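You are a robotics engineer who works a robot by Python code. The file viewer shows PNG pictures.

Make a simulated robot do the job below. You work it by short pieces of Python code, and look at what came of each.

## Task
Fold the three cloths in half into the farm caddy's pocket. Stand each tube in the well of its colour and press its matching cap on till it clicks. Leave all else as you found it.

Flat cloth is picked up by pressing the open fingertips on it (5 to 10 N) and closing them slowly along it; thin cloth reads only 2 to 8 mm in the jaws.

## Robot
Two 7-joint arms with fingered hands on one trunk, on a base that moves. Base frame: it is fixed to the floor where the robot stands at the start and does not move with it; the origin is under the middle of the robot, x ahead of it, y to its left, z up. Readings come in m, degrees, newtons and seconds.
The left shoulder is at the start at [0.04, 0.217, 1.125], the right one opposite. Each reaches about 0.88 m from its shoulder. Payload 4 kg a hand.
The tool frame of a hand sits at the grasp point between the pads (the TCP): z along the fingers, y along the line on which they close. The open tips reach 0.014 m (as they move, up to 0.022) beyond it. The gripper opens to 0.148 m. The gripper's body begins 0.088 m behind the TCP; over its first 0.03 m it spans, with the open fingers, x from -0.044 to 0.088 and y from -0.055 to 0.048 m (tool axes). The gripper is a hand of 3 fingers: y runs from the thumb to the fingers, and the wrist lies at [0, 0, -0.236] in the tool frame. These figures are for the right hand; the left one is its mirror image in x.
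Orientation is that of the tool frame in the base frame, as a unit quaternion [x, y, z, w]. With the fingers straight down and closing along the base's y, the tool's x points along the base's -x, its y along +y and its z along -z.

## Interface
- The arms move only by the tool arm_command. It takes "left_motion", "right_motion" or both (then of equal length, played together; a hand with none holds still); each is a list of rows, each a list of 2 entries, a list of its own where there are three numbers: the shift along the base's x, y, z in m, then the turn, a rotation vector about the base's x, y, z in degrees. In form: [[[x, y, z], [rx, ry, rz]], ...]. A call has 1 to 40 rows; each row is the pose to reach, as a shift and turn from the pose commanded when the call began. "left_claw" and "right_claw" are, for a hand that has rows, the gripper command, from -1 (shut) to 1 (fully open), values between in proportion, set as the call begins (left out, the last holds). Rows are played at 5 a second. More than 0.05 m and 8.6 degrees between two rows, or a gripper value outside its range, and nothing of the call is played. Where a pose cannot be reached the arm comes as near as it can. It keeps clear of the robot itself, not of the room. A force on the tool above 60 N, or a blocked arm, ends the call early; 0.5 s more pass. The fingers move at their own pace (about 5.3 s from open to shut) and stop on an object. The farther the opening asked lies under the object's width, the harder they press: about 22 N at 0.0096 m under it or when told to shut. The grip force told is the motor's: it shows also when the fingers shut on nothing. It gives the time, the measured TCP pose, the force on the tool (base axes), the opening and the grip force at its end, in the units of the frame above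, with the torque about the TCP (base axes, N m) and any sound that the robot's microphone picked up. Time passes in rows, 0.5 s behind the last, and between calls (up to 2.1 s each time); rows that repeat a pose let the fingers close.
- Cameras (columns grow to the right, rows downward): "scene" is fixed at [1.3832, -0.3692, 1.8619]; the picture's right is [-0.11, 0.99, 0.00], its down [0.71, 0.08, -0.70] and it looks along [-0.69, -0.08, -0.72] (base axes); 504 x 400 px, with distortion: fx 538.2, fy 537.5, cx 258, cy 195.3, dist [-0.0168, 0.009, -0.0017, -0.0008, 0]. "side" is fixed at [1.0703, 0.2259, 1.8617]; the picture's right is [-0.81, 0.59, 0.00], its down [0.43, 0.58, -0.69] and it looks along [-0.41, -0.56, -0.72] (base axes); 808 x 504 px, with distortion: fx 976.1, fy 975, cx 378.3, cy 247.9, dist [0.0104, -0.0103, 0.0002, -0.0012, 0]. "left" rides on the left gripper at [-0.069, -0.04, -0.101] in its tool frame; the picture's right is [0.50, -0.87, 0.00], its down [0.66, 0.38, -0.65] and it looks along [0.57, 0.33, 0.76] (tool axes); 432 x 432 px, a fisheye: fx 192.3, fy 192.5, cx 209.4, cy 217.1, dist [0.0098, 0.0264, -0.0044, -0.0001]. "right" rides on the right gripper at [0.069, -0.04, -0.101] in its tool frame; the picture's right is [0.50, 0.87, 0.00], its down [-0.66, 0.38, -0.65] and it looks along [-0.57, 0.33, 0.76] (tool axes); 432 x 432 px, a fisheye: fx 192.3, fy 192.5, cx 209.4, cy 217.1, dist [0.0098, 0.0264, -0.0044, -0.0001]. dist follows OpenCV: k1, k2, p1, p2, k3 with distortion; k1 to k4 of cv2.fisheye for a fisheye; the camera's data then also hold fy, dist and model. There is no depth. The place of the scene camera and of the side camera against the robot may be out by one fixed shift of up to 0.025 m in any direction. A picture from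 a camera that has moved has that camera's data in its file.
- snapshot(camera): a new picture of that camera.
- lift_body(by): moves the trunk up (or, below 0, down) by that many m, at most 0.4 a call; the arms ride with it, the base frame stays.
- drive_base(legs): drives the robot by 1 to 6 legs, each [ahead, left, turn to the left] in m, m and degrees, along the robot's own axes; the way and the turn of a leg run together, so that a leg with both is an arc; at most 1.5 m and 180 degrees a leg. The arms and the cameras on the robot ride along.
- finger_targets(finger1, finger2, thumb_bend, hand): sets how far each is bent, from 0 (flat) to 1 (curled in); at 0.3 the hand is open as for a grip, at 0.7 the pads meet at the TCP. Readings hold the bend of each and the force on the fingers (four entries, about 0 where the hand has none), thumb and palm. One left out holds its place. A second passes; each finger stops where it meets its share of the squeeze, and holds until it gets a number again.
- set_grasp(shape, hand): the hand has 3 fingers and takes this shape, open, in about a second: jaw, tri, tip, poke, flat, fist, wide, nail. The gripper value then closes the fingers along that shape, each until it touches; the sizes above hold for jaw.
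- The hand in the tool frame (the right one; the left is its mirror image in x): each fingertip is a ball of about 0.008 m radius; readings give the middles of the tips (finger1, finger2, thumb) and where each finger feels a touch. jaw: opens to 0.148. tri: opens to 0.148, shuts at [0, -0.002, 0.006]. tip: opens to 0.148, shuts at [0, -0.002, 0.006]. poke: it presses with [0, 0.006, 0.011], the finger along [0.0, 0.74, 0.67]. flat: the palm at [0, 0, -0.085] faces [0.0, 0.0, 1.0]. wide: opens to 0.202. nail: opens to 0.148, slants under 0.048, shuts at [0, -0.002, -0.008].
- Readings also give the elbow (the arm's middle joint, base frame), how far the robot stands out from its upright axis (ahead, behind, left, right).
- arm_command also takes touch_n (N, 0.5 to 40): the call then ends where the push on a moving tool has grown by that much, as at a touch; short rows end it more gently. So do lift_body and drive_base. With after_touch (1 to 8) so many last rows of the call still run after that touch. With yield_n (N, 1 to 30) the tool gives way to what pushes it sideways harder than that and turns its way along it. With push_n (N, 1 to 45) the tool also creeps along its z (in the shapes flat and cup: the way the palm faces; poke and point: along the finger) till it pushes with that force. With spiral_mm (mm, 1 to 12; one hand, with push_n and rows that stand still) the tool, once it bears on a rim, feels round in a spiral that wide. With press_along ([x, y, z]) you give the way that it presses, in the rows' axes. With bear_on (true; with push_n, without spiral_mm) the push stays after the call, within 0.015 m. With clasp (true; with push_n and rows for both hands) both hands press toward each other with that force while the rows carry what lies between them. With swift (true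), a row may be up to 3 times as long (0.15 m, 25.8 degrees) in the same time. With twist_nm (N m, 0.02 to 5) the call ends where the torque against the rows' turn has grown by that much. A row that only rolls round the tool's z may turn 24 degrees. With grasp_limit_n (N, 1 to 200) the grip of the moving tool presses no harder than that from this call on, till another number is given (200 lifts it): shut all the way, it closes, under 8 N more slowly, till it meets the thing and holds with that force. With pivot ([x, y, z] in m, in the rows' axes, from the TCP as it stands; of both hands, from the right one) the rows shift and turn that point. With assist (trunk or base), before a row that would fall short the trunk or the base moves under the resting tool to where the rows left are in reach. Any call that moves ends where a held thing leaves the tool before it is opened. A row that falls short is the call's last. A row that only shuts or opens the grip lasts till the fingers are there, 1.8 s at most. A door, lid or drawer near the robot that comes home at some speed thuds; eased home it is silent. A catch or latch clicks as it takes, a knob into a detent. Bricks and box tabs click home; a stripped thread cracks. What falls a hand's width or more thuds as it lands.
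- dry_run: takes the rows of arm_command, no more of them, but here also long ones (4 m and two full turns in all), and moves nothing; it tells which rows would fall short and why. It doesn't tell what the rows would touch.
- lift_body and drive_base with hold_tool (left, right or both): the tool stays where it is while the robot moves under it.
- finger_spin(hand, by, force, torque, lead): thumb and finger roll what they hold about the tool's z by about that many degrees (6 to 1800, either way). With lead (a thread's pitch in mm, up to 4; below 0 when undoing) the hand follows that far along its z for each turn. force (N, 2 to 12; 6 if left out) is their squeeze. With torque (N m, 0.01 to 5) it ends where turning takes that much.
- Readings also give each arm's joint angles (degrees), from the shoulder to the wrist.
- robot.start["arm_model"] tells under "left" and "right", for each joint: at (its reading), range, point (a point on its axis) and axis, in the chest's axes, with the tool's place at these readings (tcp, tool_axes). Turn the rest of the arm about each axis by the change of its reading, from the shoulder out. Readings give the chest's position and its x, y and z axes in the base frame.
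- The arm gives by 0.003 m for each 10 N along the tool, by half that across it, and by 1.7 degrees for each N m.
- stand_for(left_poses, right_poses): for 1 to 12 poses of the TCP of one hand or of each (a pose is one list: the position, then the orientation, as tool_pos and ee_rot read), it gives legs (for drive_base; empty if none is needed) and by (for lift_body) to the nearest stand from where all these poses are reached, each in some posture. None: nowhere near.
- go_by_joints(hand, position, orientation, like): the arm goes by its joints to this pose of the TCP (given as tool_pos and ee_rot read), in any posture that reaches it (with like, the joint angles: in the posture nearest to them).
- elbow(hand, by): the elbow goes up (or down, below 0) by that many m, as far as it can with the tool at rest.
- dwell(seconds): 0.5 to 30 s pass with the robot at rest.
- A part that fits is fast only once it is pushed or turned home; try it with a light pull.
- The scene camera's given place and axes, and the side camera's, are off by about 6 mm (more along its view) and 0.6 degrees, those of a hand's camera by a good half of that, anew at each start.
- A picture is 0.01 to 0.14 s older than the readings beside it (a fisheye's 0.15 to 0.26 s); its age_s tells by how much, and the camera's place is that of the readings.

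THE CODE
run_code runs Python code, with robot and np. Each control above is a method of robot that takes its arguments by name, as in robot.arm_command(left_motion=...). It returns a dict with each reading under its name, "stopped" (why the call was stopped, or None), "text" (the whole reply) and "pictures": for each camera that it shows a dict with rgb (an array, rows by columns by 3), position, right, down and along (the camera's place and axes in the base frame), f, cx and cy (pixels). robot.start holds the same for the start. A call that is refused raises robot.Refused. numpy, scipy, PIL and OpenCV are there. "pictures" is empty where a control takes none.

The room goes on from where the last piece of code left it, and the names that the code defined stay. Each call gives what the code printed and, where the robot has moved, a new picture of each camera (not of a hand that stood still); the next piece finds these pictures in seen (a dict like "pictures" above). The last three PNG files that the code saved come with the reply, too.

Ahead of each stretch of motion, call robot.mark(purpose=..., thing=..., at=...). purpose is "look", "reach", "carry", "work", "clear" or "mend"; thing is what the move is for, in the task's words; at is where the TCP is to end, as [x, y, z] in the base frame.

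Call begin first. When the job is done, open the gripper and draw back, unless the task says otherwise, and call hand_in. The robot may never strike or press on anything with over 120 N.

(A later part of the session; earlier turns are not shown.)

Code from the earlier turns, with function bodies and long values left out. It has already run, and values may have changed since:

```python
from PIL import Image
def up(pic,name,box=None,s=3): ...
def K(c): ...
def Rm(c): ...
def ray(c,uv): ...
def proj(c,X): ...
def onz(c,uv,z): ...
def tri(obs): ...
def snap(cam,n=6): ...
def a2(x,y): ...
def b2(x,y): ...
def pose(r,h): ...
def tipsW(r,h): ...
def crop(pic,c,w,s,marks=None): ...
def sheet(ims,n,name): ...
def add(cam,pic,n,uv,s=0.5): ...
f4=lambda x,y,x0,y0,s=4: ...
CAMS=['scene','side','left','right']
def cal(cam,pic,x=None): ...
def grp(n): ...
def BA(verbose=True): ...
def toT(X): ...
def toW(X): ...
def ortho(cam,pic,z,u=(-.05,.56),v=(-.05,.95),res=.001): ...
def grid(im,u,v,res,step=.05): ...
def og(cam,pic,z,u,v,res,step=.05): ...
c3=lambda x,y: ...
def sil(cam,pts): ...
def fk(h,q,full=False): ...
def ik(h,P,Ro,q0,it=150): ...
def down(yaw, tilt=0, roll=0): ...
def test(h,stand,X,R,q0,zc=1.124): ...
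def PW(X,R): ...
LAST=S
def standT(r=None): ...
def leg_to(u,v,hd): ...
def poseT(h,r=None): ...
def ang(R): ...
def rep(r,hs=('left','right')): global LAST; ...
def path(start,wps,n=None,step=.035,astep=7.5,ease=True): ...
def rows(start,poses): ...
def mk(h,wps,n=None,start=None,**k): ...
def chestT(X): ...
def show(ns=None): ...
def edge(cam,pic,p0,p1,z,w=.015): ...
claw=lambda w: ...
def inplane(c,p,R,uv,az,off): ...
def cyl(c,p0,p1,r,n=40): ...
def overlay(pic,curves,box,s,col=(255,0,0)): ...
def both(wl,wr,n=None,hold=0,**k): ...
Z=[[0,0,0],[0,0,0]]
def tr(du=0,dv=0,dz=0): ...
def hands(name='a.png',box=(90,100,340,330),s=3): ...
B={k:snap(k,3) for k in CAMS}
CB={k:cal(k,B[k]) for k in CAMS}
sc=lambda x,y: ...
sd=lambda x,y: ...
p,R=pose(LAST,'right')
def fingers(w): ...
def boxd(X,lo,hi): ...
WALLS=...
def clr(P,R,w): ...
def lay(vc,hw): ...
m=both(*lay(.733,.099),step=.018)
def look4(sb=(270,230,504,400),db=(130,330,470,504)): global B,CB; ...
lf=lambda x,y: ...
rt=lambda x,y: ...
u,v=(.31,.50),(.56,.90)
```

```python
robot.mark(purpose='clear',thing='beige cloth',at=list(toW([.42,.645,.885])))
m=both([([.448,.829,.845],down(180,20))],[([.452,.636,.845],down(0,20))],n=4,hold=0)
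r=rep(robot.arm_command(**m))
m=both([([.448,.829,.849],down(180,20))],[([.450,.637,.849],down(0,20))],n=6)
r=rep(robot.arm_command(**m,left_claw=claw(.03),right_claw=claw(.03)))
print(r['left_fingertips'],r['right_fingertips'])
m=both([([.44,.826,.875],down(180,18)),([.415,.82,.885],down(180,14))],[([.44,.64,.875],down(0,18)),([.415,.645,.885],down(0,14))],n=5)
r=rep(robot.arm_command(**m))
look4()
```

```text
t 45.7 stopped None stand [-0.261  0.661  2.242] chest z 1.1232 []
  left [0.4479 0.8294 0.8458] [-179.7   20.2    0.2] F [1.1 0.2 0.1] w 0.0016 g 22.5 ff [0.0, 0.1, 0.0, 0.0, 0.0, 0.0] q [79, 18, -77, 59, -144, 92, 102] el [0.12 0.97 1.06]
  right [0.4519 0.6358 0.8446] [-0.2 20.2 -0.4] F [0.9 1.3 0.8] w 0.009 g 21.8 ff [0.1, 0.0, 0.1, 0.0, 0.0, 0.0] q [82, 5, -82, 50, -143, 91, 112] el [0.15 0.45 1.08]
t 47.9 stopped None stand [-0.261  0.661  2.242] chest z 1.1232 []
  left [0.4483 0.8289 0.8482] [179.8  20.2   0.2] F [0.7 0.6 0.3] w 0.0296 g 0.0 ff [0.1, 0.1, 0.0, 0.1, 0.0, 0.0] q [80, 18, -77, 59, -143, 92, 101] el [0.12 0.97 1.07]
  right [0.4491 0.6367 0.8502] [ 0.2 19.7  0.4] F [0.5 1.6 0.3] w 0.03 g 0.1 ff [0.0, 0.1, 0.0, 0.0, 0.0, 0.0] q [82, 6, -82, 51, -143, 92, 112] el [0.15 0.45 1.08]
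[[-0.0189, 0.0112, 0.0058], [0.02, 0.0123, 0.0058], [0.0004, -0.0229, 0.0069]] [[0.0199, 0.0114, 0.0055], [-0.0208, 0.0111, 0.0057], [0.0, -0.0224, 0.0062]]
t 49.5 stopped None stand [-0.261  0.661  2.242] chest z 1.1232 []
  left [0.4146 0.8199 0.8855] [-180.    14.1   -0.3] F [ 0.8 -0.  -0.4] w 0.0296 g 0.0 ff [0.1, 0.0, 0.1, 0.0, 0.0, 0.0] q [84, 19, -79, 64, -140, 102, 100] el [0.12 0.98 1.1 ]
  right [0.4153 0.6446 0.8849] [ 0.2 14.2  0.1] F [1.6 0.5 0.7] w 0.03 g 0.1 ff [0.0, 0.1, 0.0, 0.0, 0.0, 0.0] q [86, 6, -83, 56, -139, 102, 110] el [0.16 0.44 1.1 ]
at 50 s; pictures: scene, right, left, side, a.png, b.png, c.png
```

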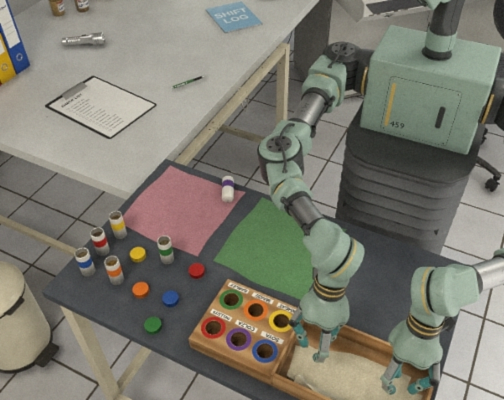

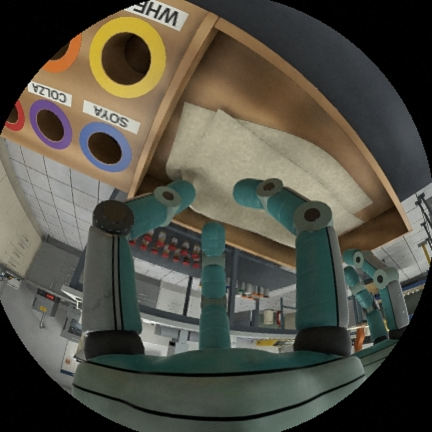

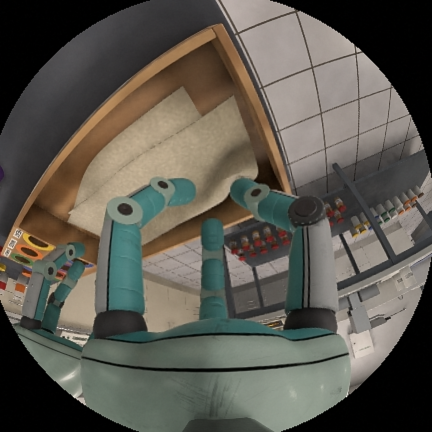

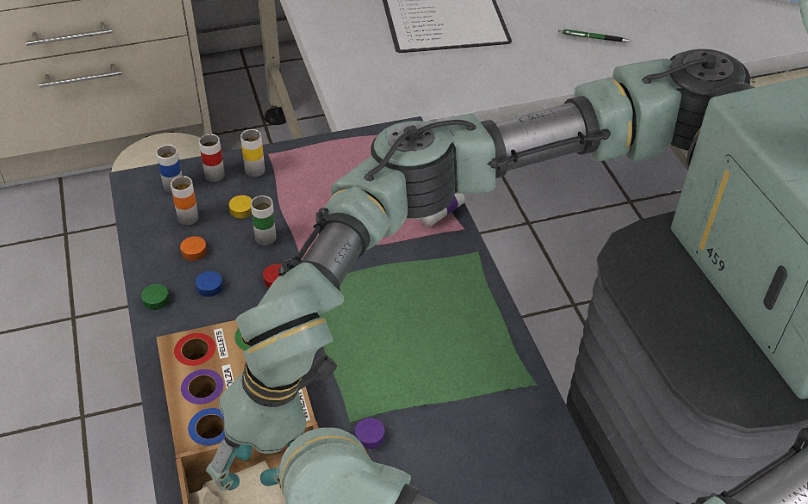

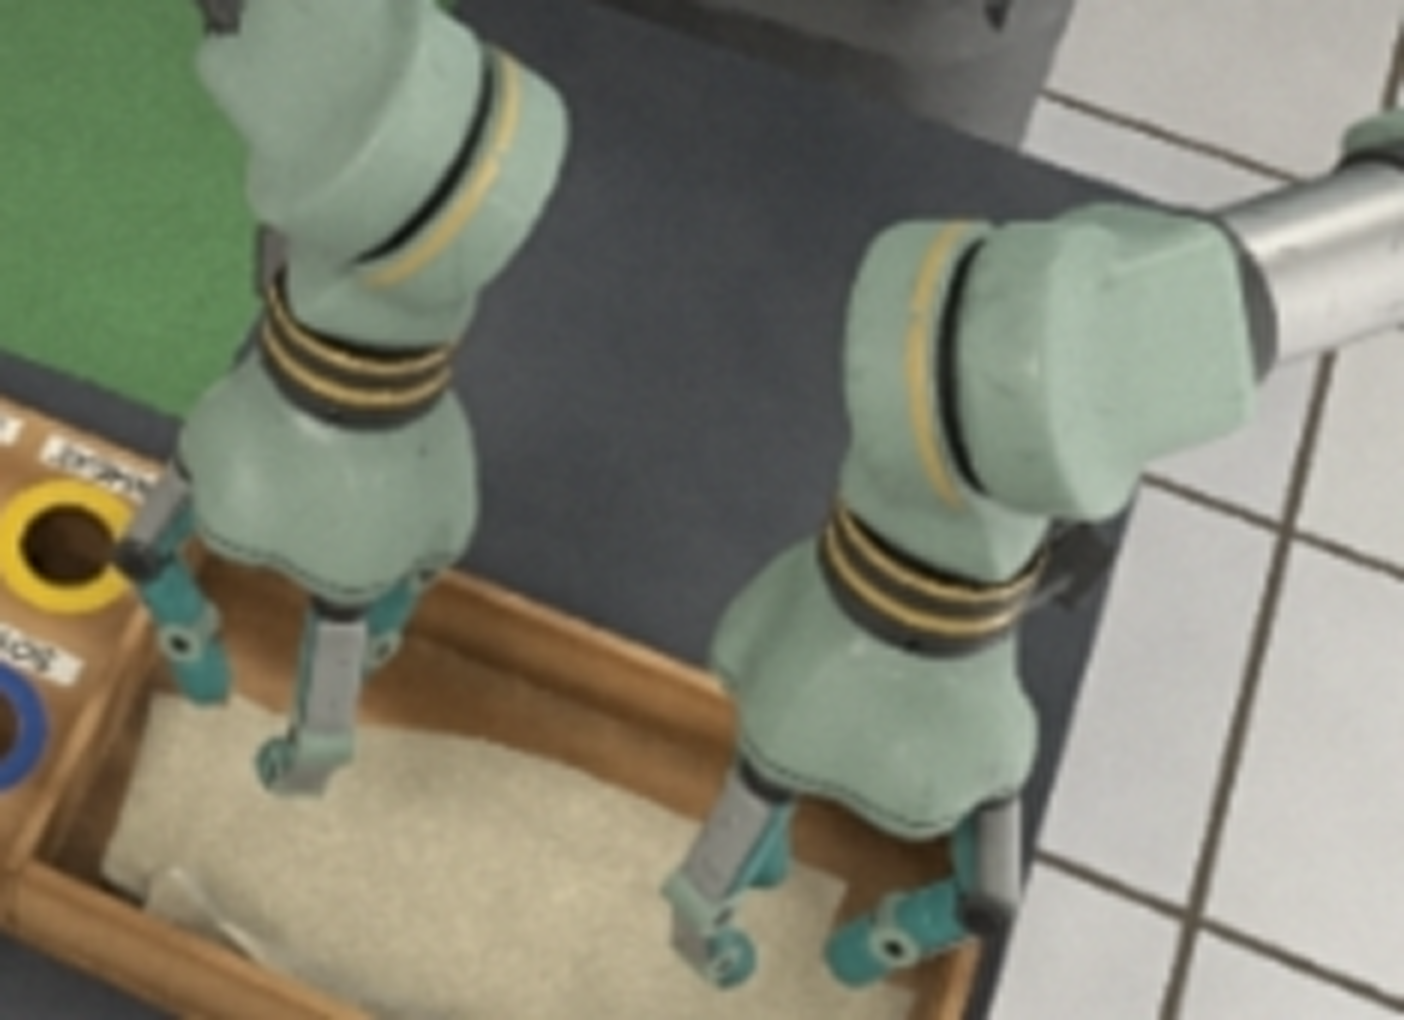

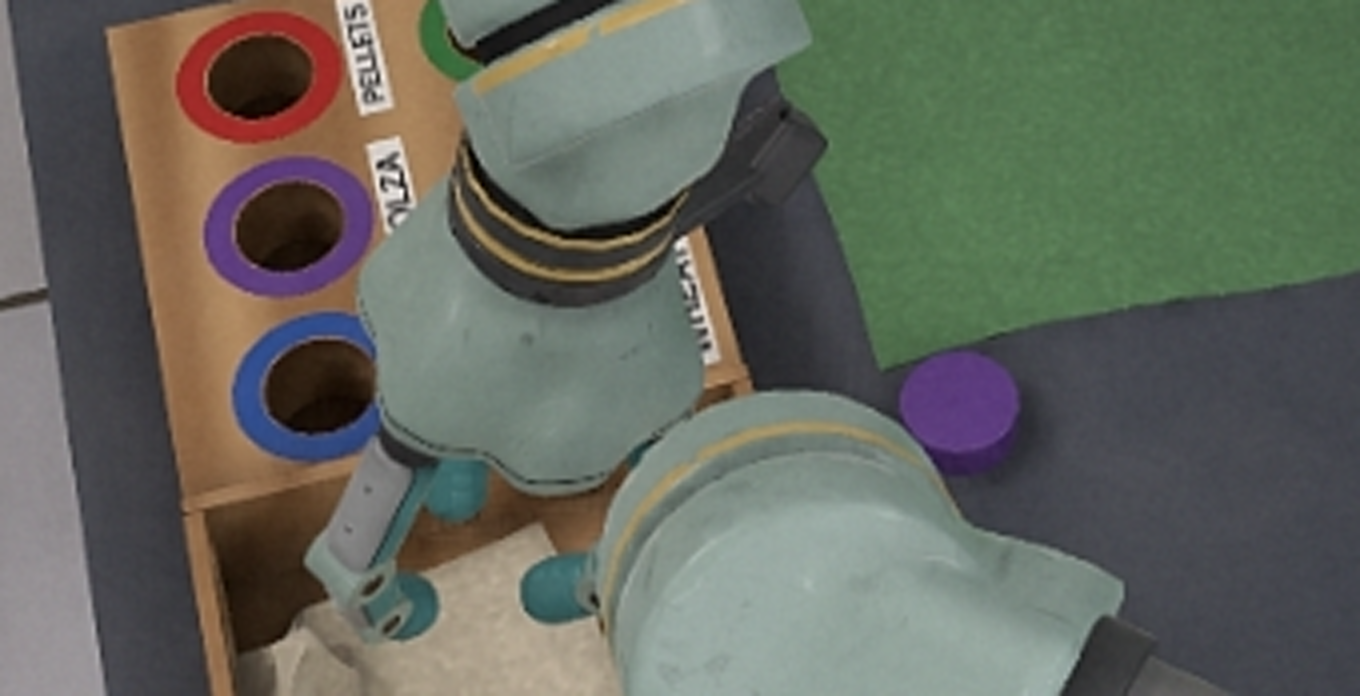

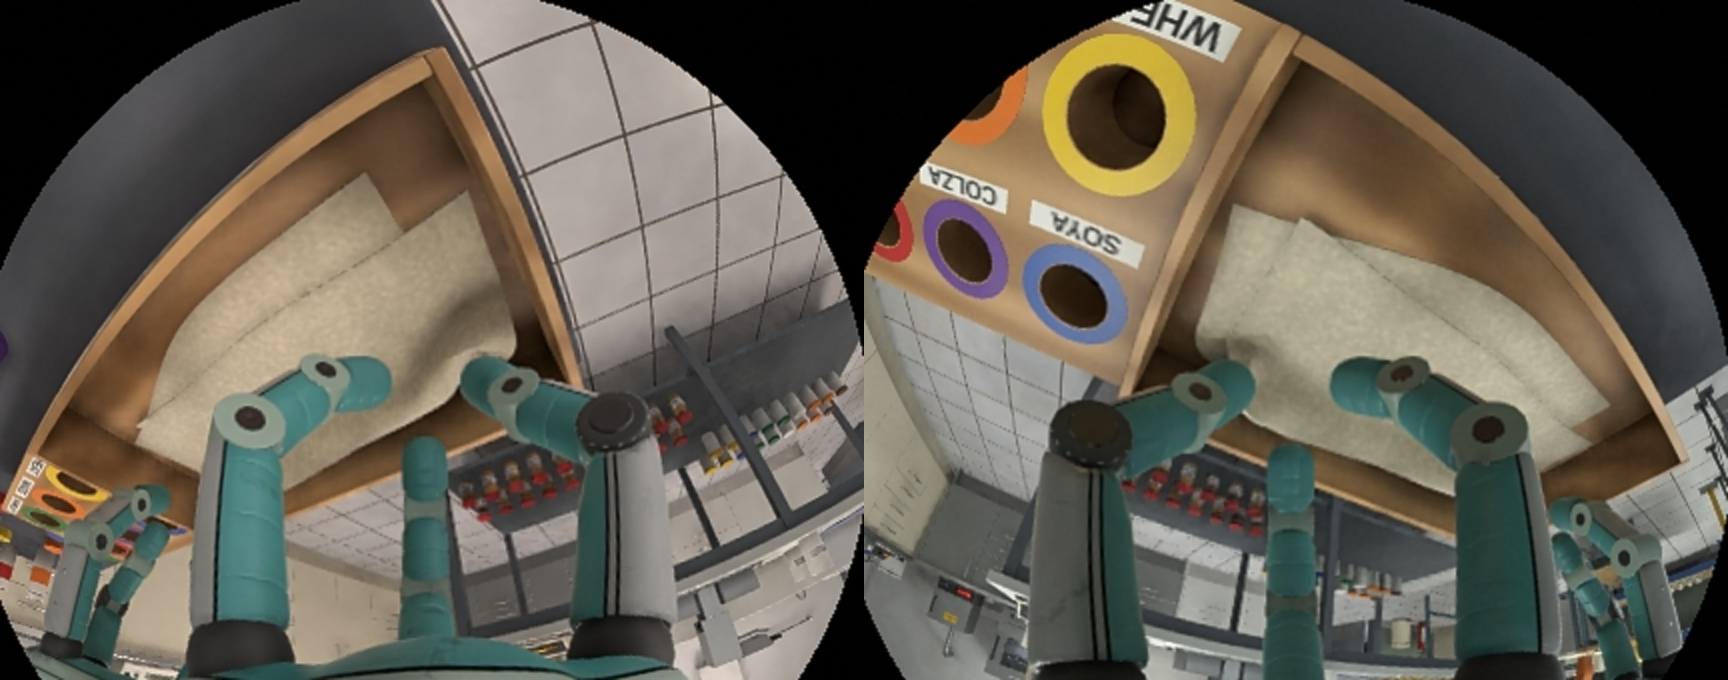

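```python
for P,R in [([.416,.826,.828],down(180,10)),([.389,.798,.828],down(180,10)),([.416,.672,.828],down(0,14)),([.413,.645,.828],down(0,14))]: print(clr(P,R,.03))
robot.mark(purpose='mend',thing='beige cloth',at=list(toW([.413,.645,.83])))
m=both([([.417,.826,.838],down(180,10))],[([.417,.672,.839],down(0,13))],n=5)
print(robot.dry_run(**m)['text'][:80])
r=rep(robot.arm_command(**m))
r=rep(robot.arm_command(left_motion=[Z]*6,right_motion=[Z]*6,push_n=3))
s=[.15,.35,.55]
r=rep(robot.arm_command(left_motion=[tr(-.027*k,-.028*k) for k in s],right_motion=[tr(-.005*k,-.027*k) for k in s],push_n=3))
def ov(z=.81):
    global B,CB
    B={k:snap(k,3) for k in CAMS}; CB={k:cal(k,B[k]) for k in CAMS}
    u,v=(.31,.50),(.56,.90)
    Image.fromarray(np.vstack([og('left',B['left'],z,u,v,.0004),og('right',B['right'],z,u,v,.0004)])).save('a.png')
ov()
```

```text
{'near': 0.028, 'far': 0.028, 'R': 0.199, 'L': 0.003, 'floor': 0.004}
{'near': 0.005, 'far': 0.055, 'R': 0.172, 'L': 0.026, 'floor': 0.004}
{'near': 0.024, 'far': 0.031, 'R': 0.027, 'L': 0.169, 'floor': 0.003}
{'near': 0.022, 'far': 0.034, 'R': 0.005, 'L': 0.196, 'floor': 0.003}
every row is in reach
left fingertips at the last pose, as now bent (base frame)
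t 51.0 stopped None stand [-0.261  0.661  2.242] chest z 1.1232 []
  left [0.4173 0.8263 0.8382] [179.9   9.8   0.1] F [ 0.2 -0.2  0.2] w 0.0296 g 0.3 ff [0.1, 0.0, 0.1, 0.1, 0.0, 0.0] q [81, 16, -80, 54, -138, 100, 95] el [0.13 0.96 1.08]
  right [0.4169 0.672  0.8393] [ 0.1 13.  -0. ] F [ 0.9 -0.1  0.7] w 0.03 g 0.1 ff [0.1, 0.0, 0.1, 0.0, 0.1, 0.0] q [83, 1, -84, 47, -139, 97, 110] el [0.15 0.48 1.08]
t 52.7 stopped None stand [-0.261  0.661  2.242] chest z 1.1232 []
  left [0.4185 0.826  0.8308] [179.9   9.9   0.1] F [-0.5 -0.2  0.7] w 0.0296 g 0.0 ff [0.0, 0.0, 0.1, 0.1, 0.3, 0.0] q [81, 16, -80, 53, -138, 99, 95] el [0.13 0.96 1.07]
  right [0.418  0.6724 0.8338] [ 0.1 13.  -0. ] F [ 0.8 -0.   1.1] w 0.03 g 0.1 ff [0.0, 0.1, 0.0, 0.0, 0.0, 0.0] q [82, 0, -83, 46, -139, 96, 110] el [0.15 0.49 1.08]
t 53.9 stopped None stand [-0.261  0.661  2.242] chest z 1.1232 []
  left [0.4043 0.8111 0.8277] [-180.     9.9    0.1] F [0.7 0.2 0. ] w 0.0296 g 0.0 ff [0.1, 0.1, 0.0, 0.0, 0.1, 0.0] q [80, 16, -80, 59, -139, 100, 99] el [0.13 0.96 1.07]
  right [0.4159 0.6575 0.8319] [ 0.1 13.  -0. ] F [1.1 0.8 1.1] w 0.03 g 0.1 ff [0.1, 0.0, 0.0, 0.0, 0.0, 0.0] q [82, 3, -84, 50, -140, 97, 111] el [0.15 0.47 1.08]
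at 54 s; pictures: scene, right, left, side, a.png
```

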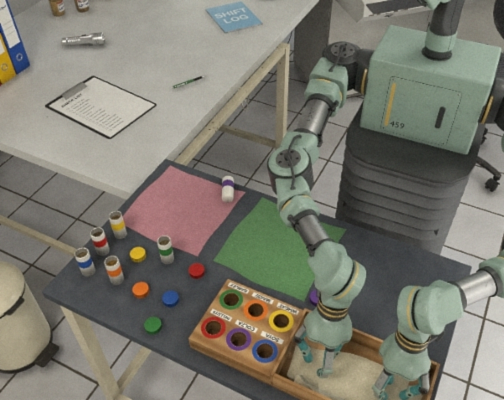

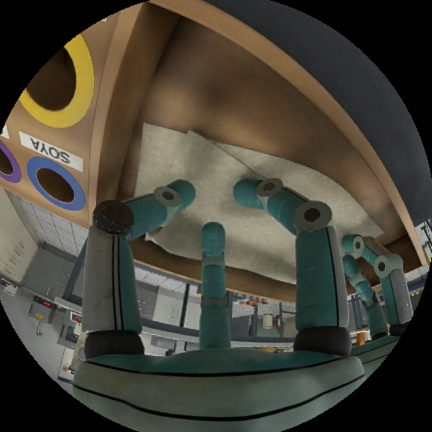

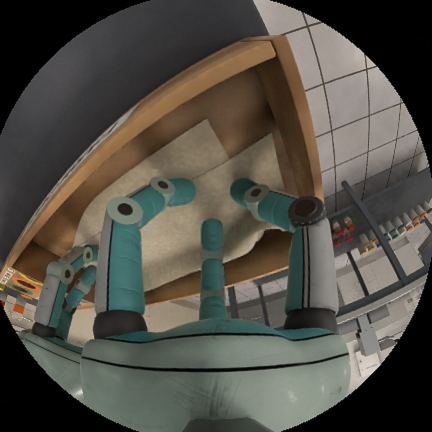

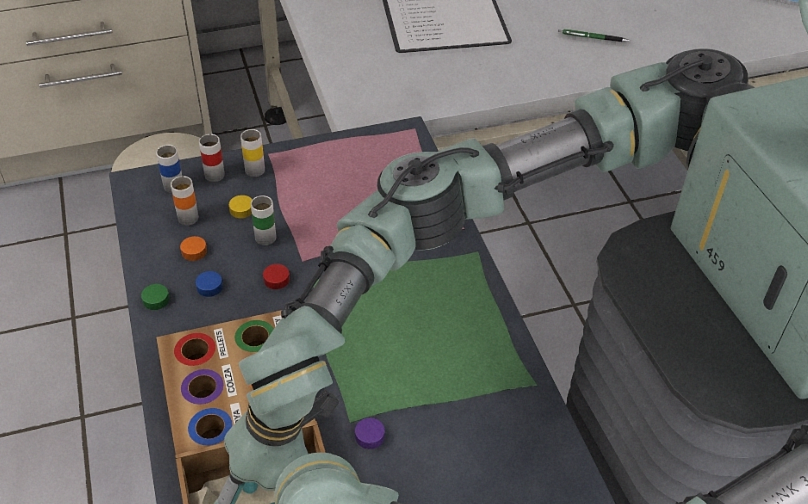

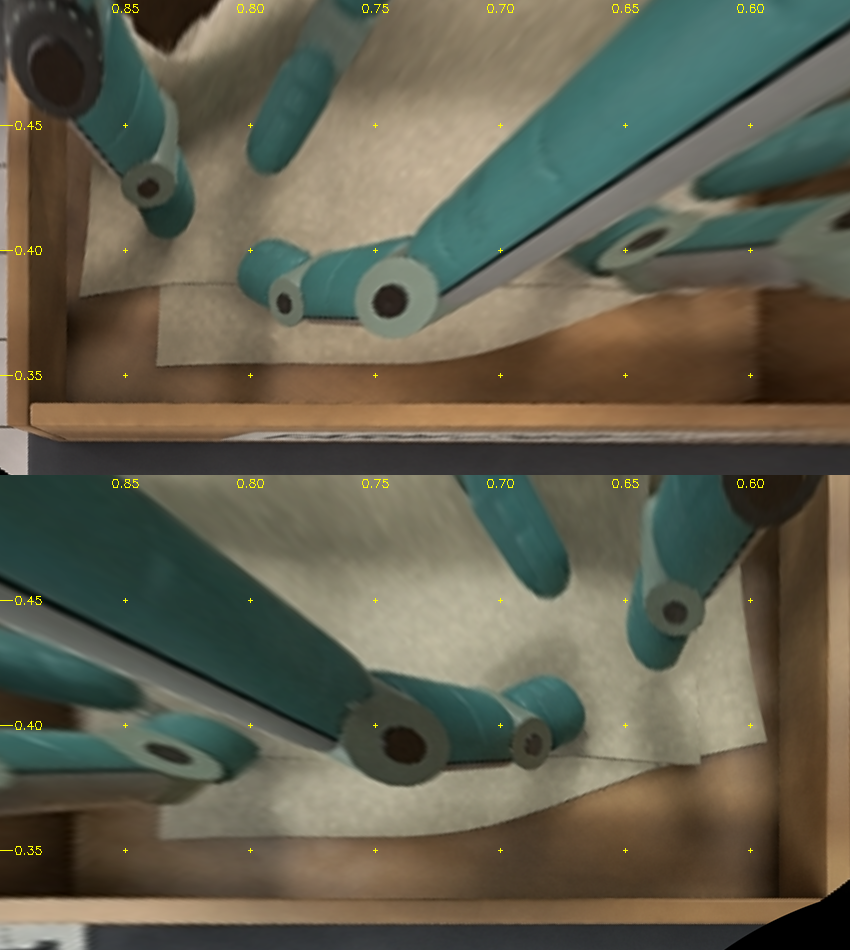

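```python
m=both([([.417,.825,.8275],down(180,10))],[([.417,.672,.8295],down(0,13))],n=3)
r=rep(robot.arm_command(**m))
r=rep(robot.arm_command(left_motion=[Z]*6,right_motion=[Z]*6,push_n=4))
print(r['left_mean force'],r['right_mean force'])
```

```text
t 55.7 stopped None stand [-0.261  0.661  2.242] chest z 1.1232 []
  left [0.4164 0.8244 0.8279] [179.9   9.9   0.2] F [ 0.9 -2.4  1.4] w 0.03 g 0.0 ff [0.0, 0.0, 0.1, 0.0, 2.7, 0.0] q [80, 16, -80, 54, -138, 99, 95] el [0.13 0.96 1.07]
  right [0.4171 0.6714 0.8295] [ 0.1 13.  -0. ] F [0.8 0.7 0.4] w 0.0308 g 0.1 ff [0.0, 0.0, 0.1, 0.0, 0.0, 0.1] q [82, 0, -84, 47, -139, 96, 110] el [0.15 0.48 1.07]
t 57.6 stopped None stand [-0.261  0.661  2.242] chest z 1.1233 []
  left [0.4162 0.824  0.8272] [180.    9.9   0.5] F [-0.3 -2.   4.1] w 0.0296 g 0.0 ff [0.0, 0.0, 0.0, 0.1, 3.6, 0.0] q [80, 16, -80, 54, -138, 99, 95] el [0.13 0.96 1.07]
  right [0.417  0.6719 0.8276] [ 0.2 12.9  0.1] F [-0.4  0.3  5. ] w 0.0304 g 0.1 ff [0.0, 0.0, 0.0, 0.1, 0.0, 0.0] q [81, 0, -84, 46, -139, 95, 110] el [0.15 0.49 1.07]
[-0.9, -2.49, 3.1] [-0.01, 0.63, 3.3]
at 58 s; pictures: scene, right, left, side
```

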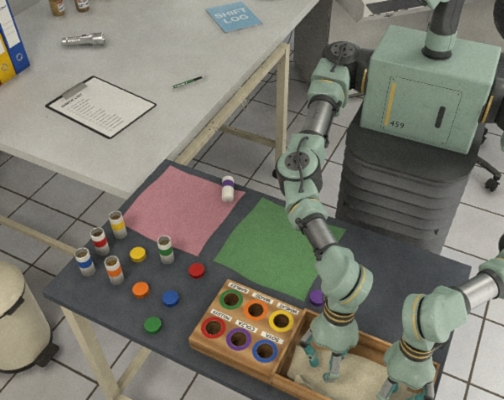

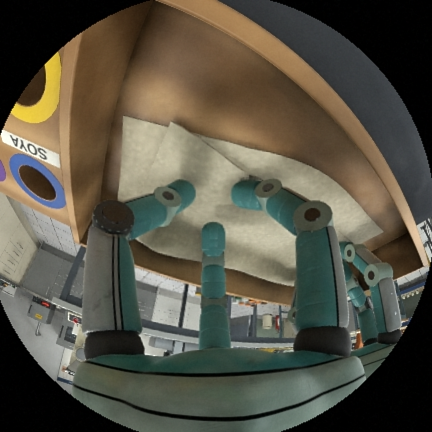

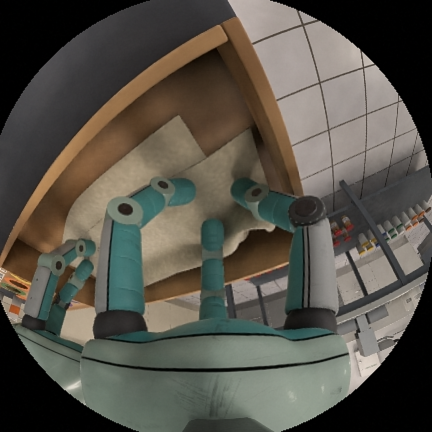

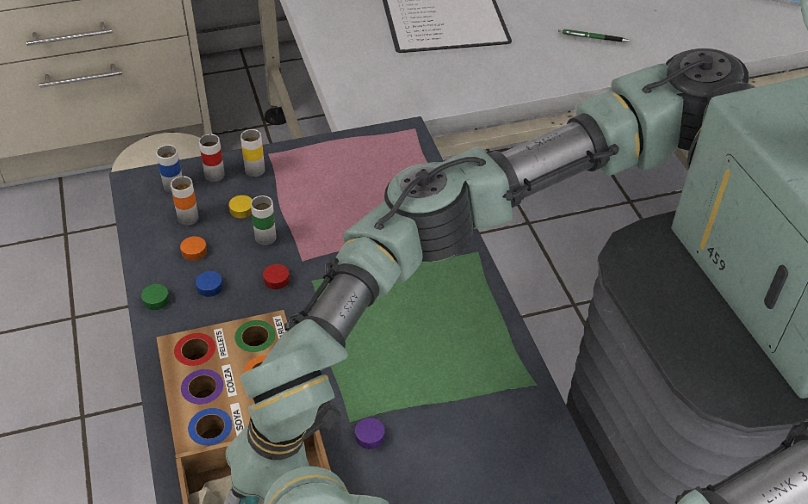

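```python
s=[.15,.3,.45,.6]
r=rep(robot.arm_command(left_motion=[tr(-.027*k,-.028*k,-.001) for k in s],right_motion=[tr(-.005*k,-.027*k) for k in s],push_n=4))
ov(.808)
```

```text
t 59.1 stopped None stand [-0.261  0.661  2.242] chest z 1.1233 []
  left [0.4007 0.8099 0.8254] [-179.9    9.9    0.1] F [0.7 1.1 5.7] w 0.0293 g 0.1 ff [0.0, 0.0, 0.0, 0.1, 0.1, 0.1] q [80, 17, -80, 60, -139, 100, 100] el [0.12 0.97 1.06]
  right [0.4143 0.6567 0.8283] [ 0.2 13.   0.2] F [1.5 2.6 4.4] w 0.0304 g 0.1 ff [0.1, 0.0, 0.0, 0.0, 0.0, 0.1] q [81, 3, -84, 51, -139, 96, 111] el [0.15 0.46 1.07]
at 59 s; pictures: scene, right, left, side, a.png
```

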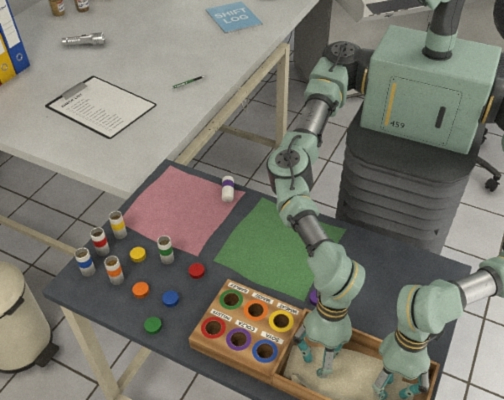

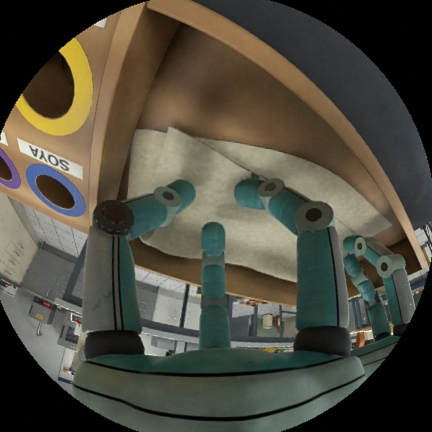

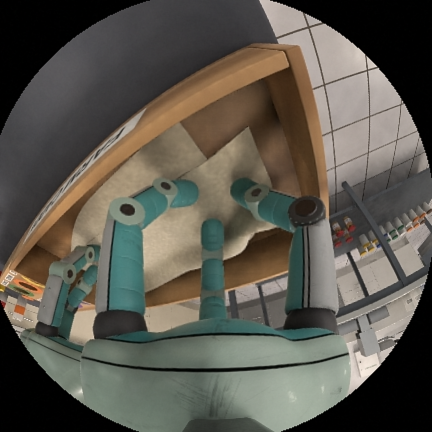

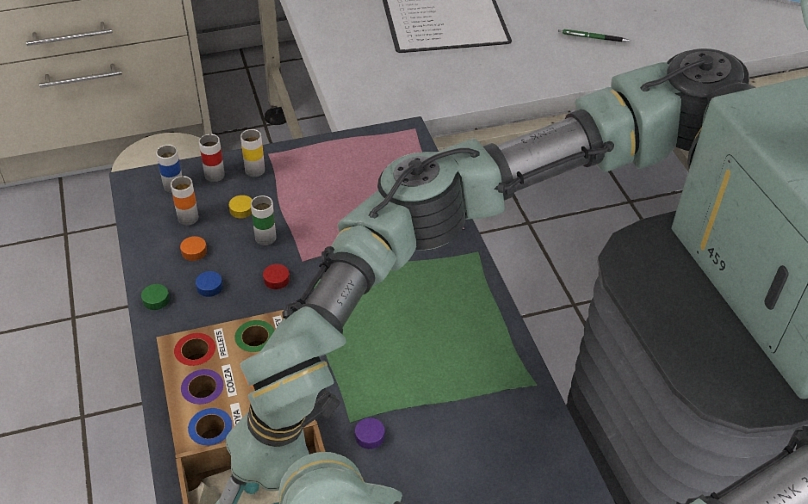

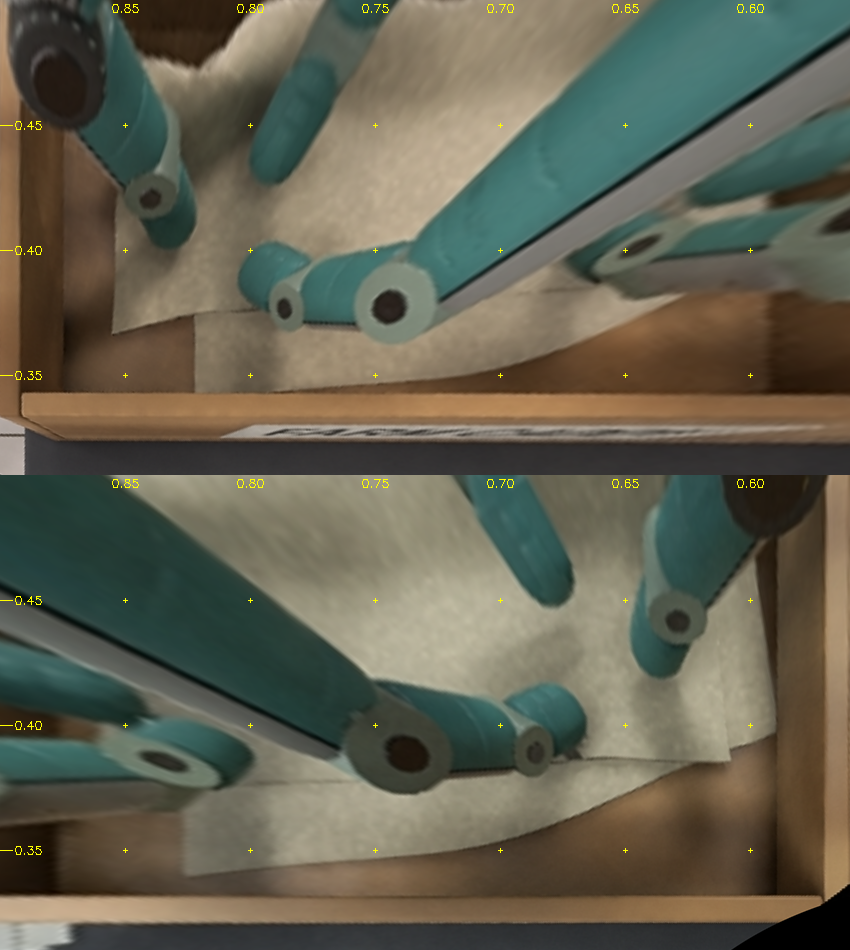

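```python
for P,R in [([.405,.848,.822],down(180,5,20)),([.378,.835,.822],down(180,5,20)),([.405,.848,.822],down(180,3,25)),([.378,.835,.822],down(180,3,25))]:
    F=fingers(.004);X=np.array(P)+R.apply(F[:,:3]);i=np.argmin(X[:,2]-F[:,3])
    print(clr(P,R,.004),'lowest',X[i],X[i,2]-F[i,3],i)
m=both([([.402,.812,.845],down(180,9,3)),([.405,.84,.85],down(180,5,17)),([.405,.848,.83],down(180,4,21))],[([.41,.65,.87],down(0,13)),([.36,.57,.92],down(0,10)),([.33,.55,.93],down(0,8))],step=.025)
print(len(m['left_motion']),robot.dry_run(**m)['text'][:200])
Image.fromarray(np.hstack([overlay(B['left'],[],(120,60,330,290),4),overlay(B['right'],[],(100,70,310,300),4)])).save('a.png')
```

```text
{'near': 0.022, 'far': 0.036, 'R': 0.204, 'L': 0.001, 'floor': -0.001} lowest [0.3969 0.8456 0.814 ] 0.8054639270297512 24
{'near': -0.004, 'far': 0.062, 'R': 0.191, 'L': 0.013, 'floor': -0.001} lowest [0.3699 0.8326 0.814 ] 0.8054639270297512 24
{'near': 0.023, 'far': 0.033, 'R': 0.196, 'L': 0.004, 'floor': -0.0} lowest [0.3967 0.8462 0.814 ] 0.8055457369820012 24
{'near': -0.003, 'far': 0.06, 'R': 0.184, 'L': 0.016, 'floor': -0.0} lowest [0.3697 0.8332 0.814 ] 0.8055457369820012 24
9 every row is in reach
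left fingertips at the last pose, as now bent (base frame): [[0.889, -0.147, 0.819], [0.924, -0.163, 0.819], [0.917, -0.125, 0.831]]
right fingertips at the last pose, as now ben
at 59 s; pictures: scene, side, a.png
```

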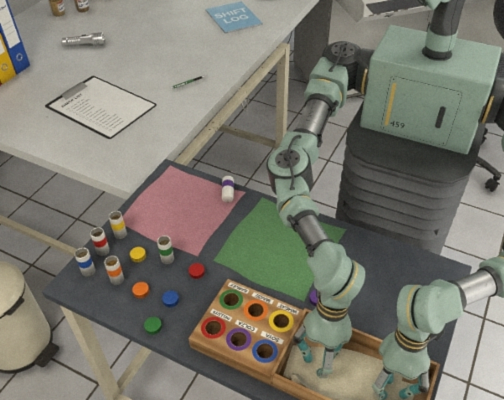

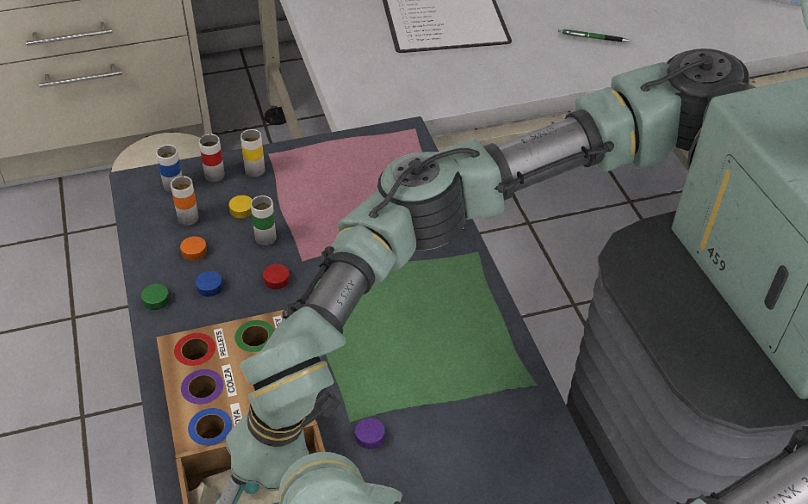

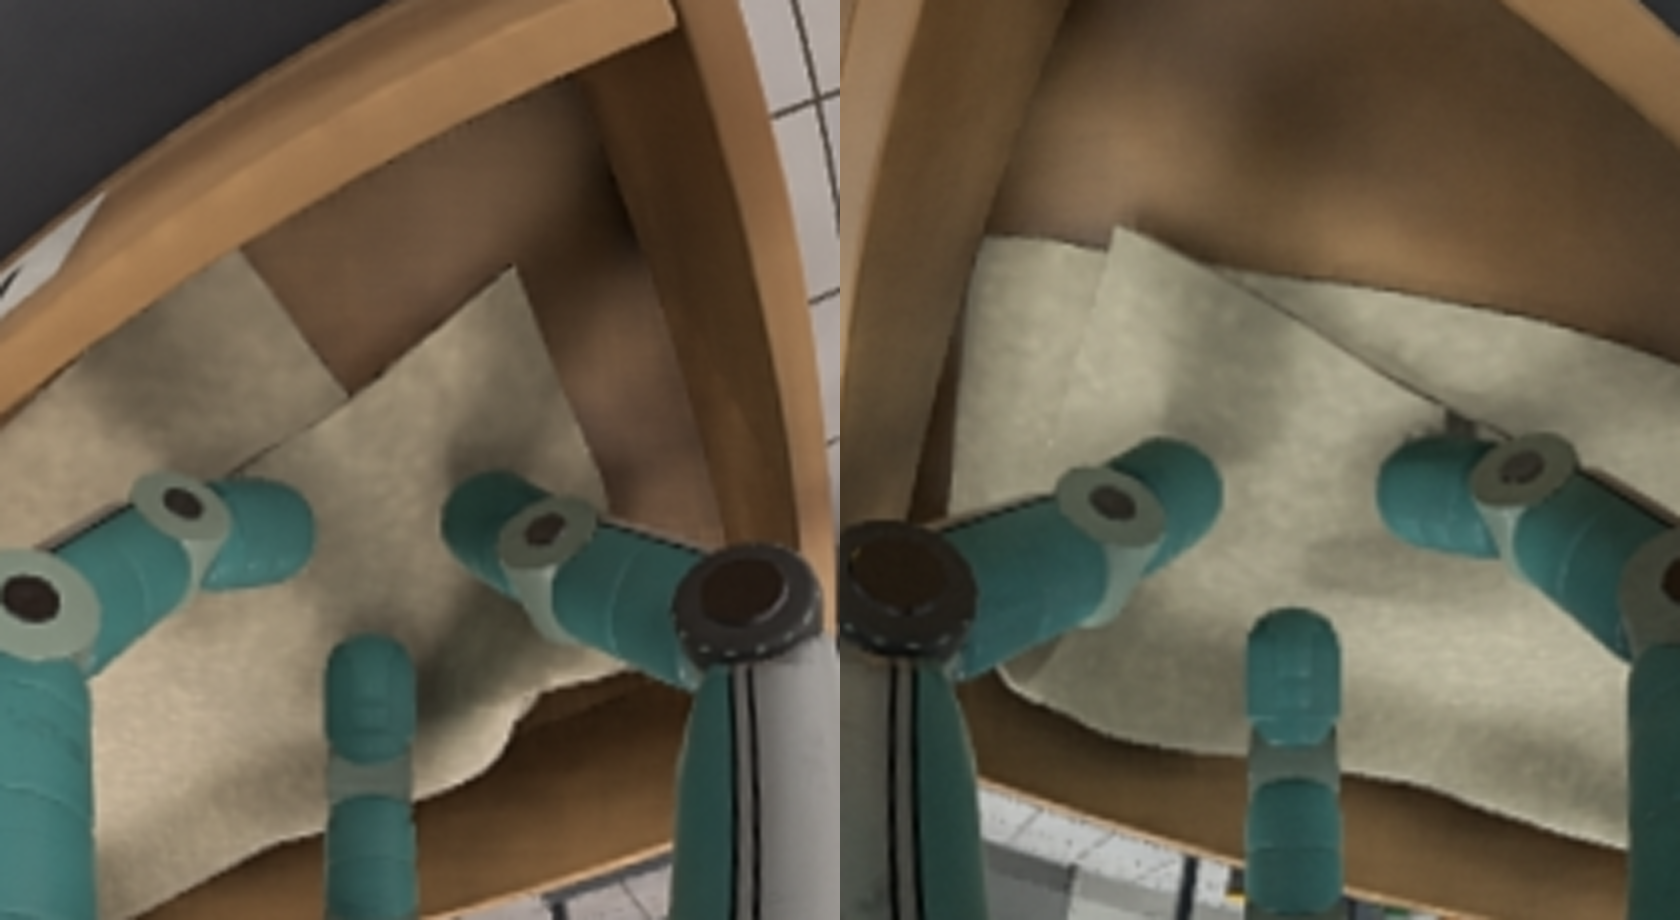

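```python
m=both([([.404,.812,.848],down(180,9,3)),([.412,.838,.852],down(180,5,19)),([.413,.845,.828],down(180,4,25))],[([.41,.645,.875],down(0,13)),([.36,.56,.93],down(0,10)),([.33,.53,.94],down(0,8))],step=.022)
print(robot.dry_run(**m)['text'][:40])
robot.mark(purpose='mend',thing='beige cloth',at=list(toW([.388,.833,.822])))
r=rep(robot.arm_command(**m,left_claw=claw(.006),right_claw=claw(.045)))
r=rep(robot.arm_command(left_motion=[Z]*7,push_n=4),['left']);print(r['left_fingertips'])
ov(.808)
```

```text
every row is in reach
left fingertips at
t 63.0 stopped None stand [-0.261  0.661  2.242] chest z 1.1232 []
  left [0.4129 0.8435 0.8258] [179.9   4.1  24.7] F [-0.8 -0.1  0.4] w 0.007 g 0.0 ff [0.0, 0.0, 0.1, 0.0, 0.0, 0.1] q [85, 0, -98, 32, -144, 109, 86] el [0.14 0.86 1.08]
  right [0.3299 0.5289 0.9372] [-0.3  7.6 -0.4] F [ 0.6  0.7 -0.4] w 0.046 g 0.0 ff [0.0, 0.0, 0.0, 0.0, 0.0, 0.1] q [92, 29, -85, 87, -133, 114, 113] el [0.13 0.31 1.14]
t 65.1 stopped None stand [-0.261  0.661  2.242] chest z 1.1233 []
  left [0.4126 0.8447 0.8246] [179.9   4.3  24.6] F [-1.1  0.3  4.6] w 0.0062 g 0.0 ff [0.0, 0.2, 0.0, 0.0, 0.1, 0.0] q [84, 0, -98, 32, -144, 109, 86] el [0.14 0.86 1.08]
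[[-0.0091, 0.0053, 0.0059], [0.0082, 0.0066, 0.0057], [0.0004, -0.0112, 0.0061]]
at 65 s; pictures: scene, right, left, side, a.png
```

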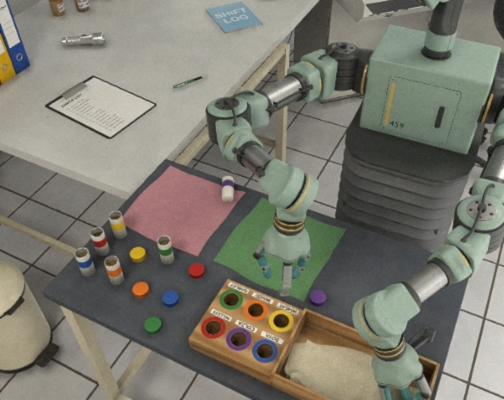

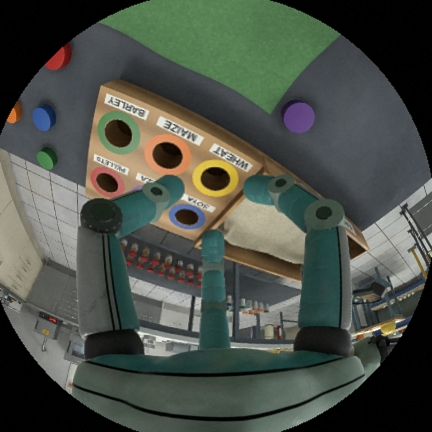

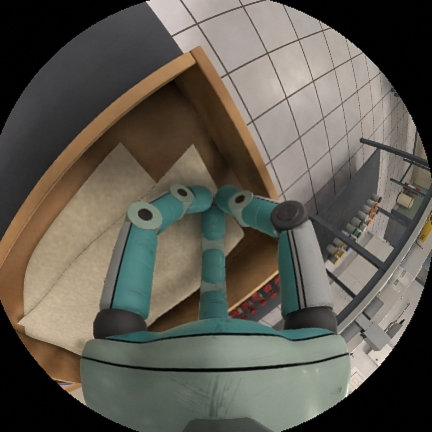

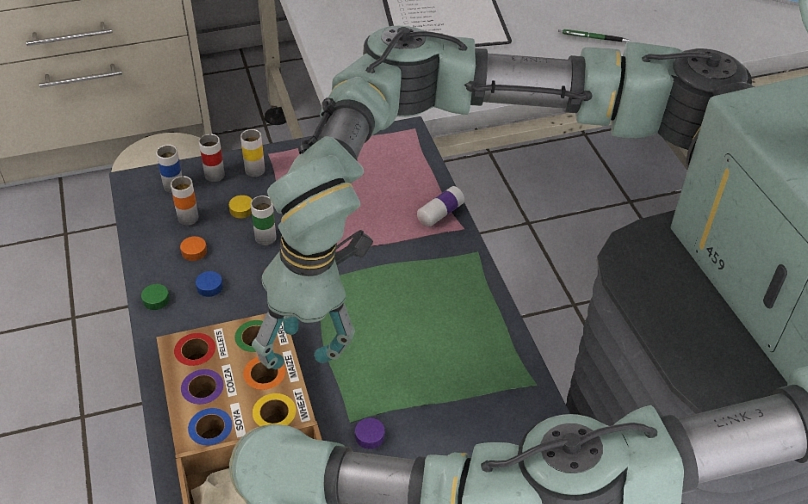

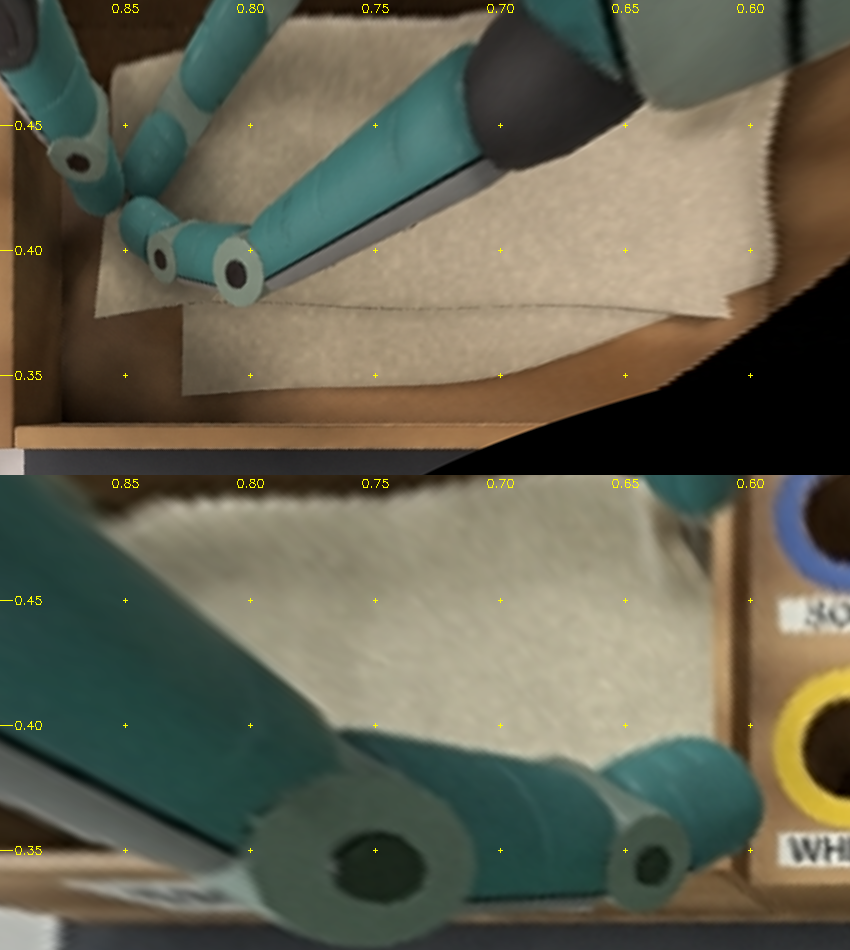

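```python
s=[.12,.3,.5,.7,.88,1]
r=rep(robot.arm_command(left_motion=[tr(-.027*k,-.013*k) for k in s],push_n=4),['left'])
ov(.808)
up(B['scene'],'b.png',(260,290,460,400),6)
```

```text
t 67.0 stopped None stand [-0.261  0.661  2.242] chest z 1.1233 []
  left [0.3858 0.8334 0.824 ] [180.    4.4  24.6] F [1.  1.7 7.4] w 0.007 g 0.0 ff [0.0, 0.6, 0.0, 0.0, 0.1, 0.0] q [85, 6, -99, 49, -146, 114, 95] el [0.14 0.89 1.09]
at 67 s; pictures: scene, left, side, a.png, b.png
```

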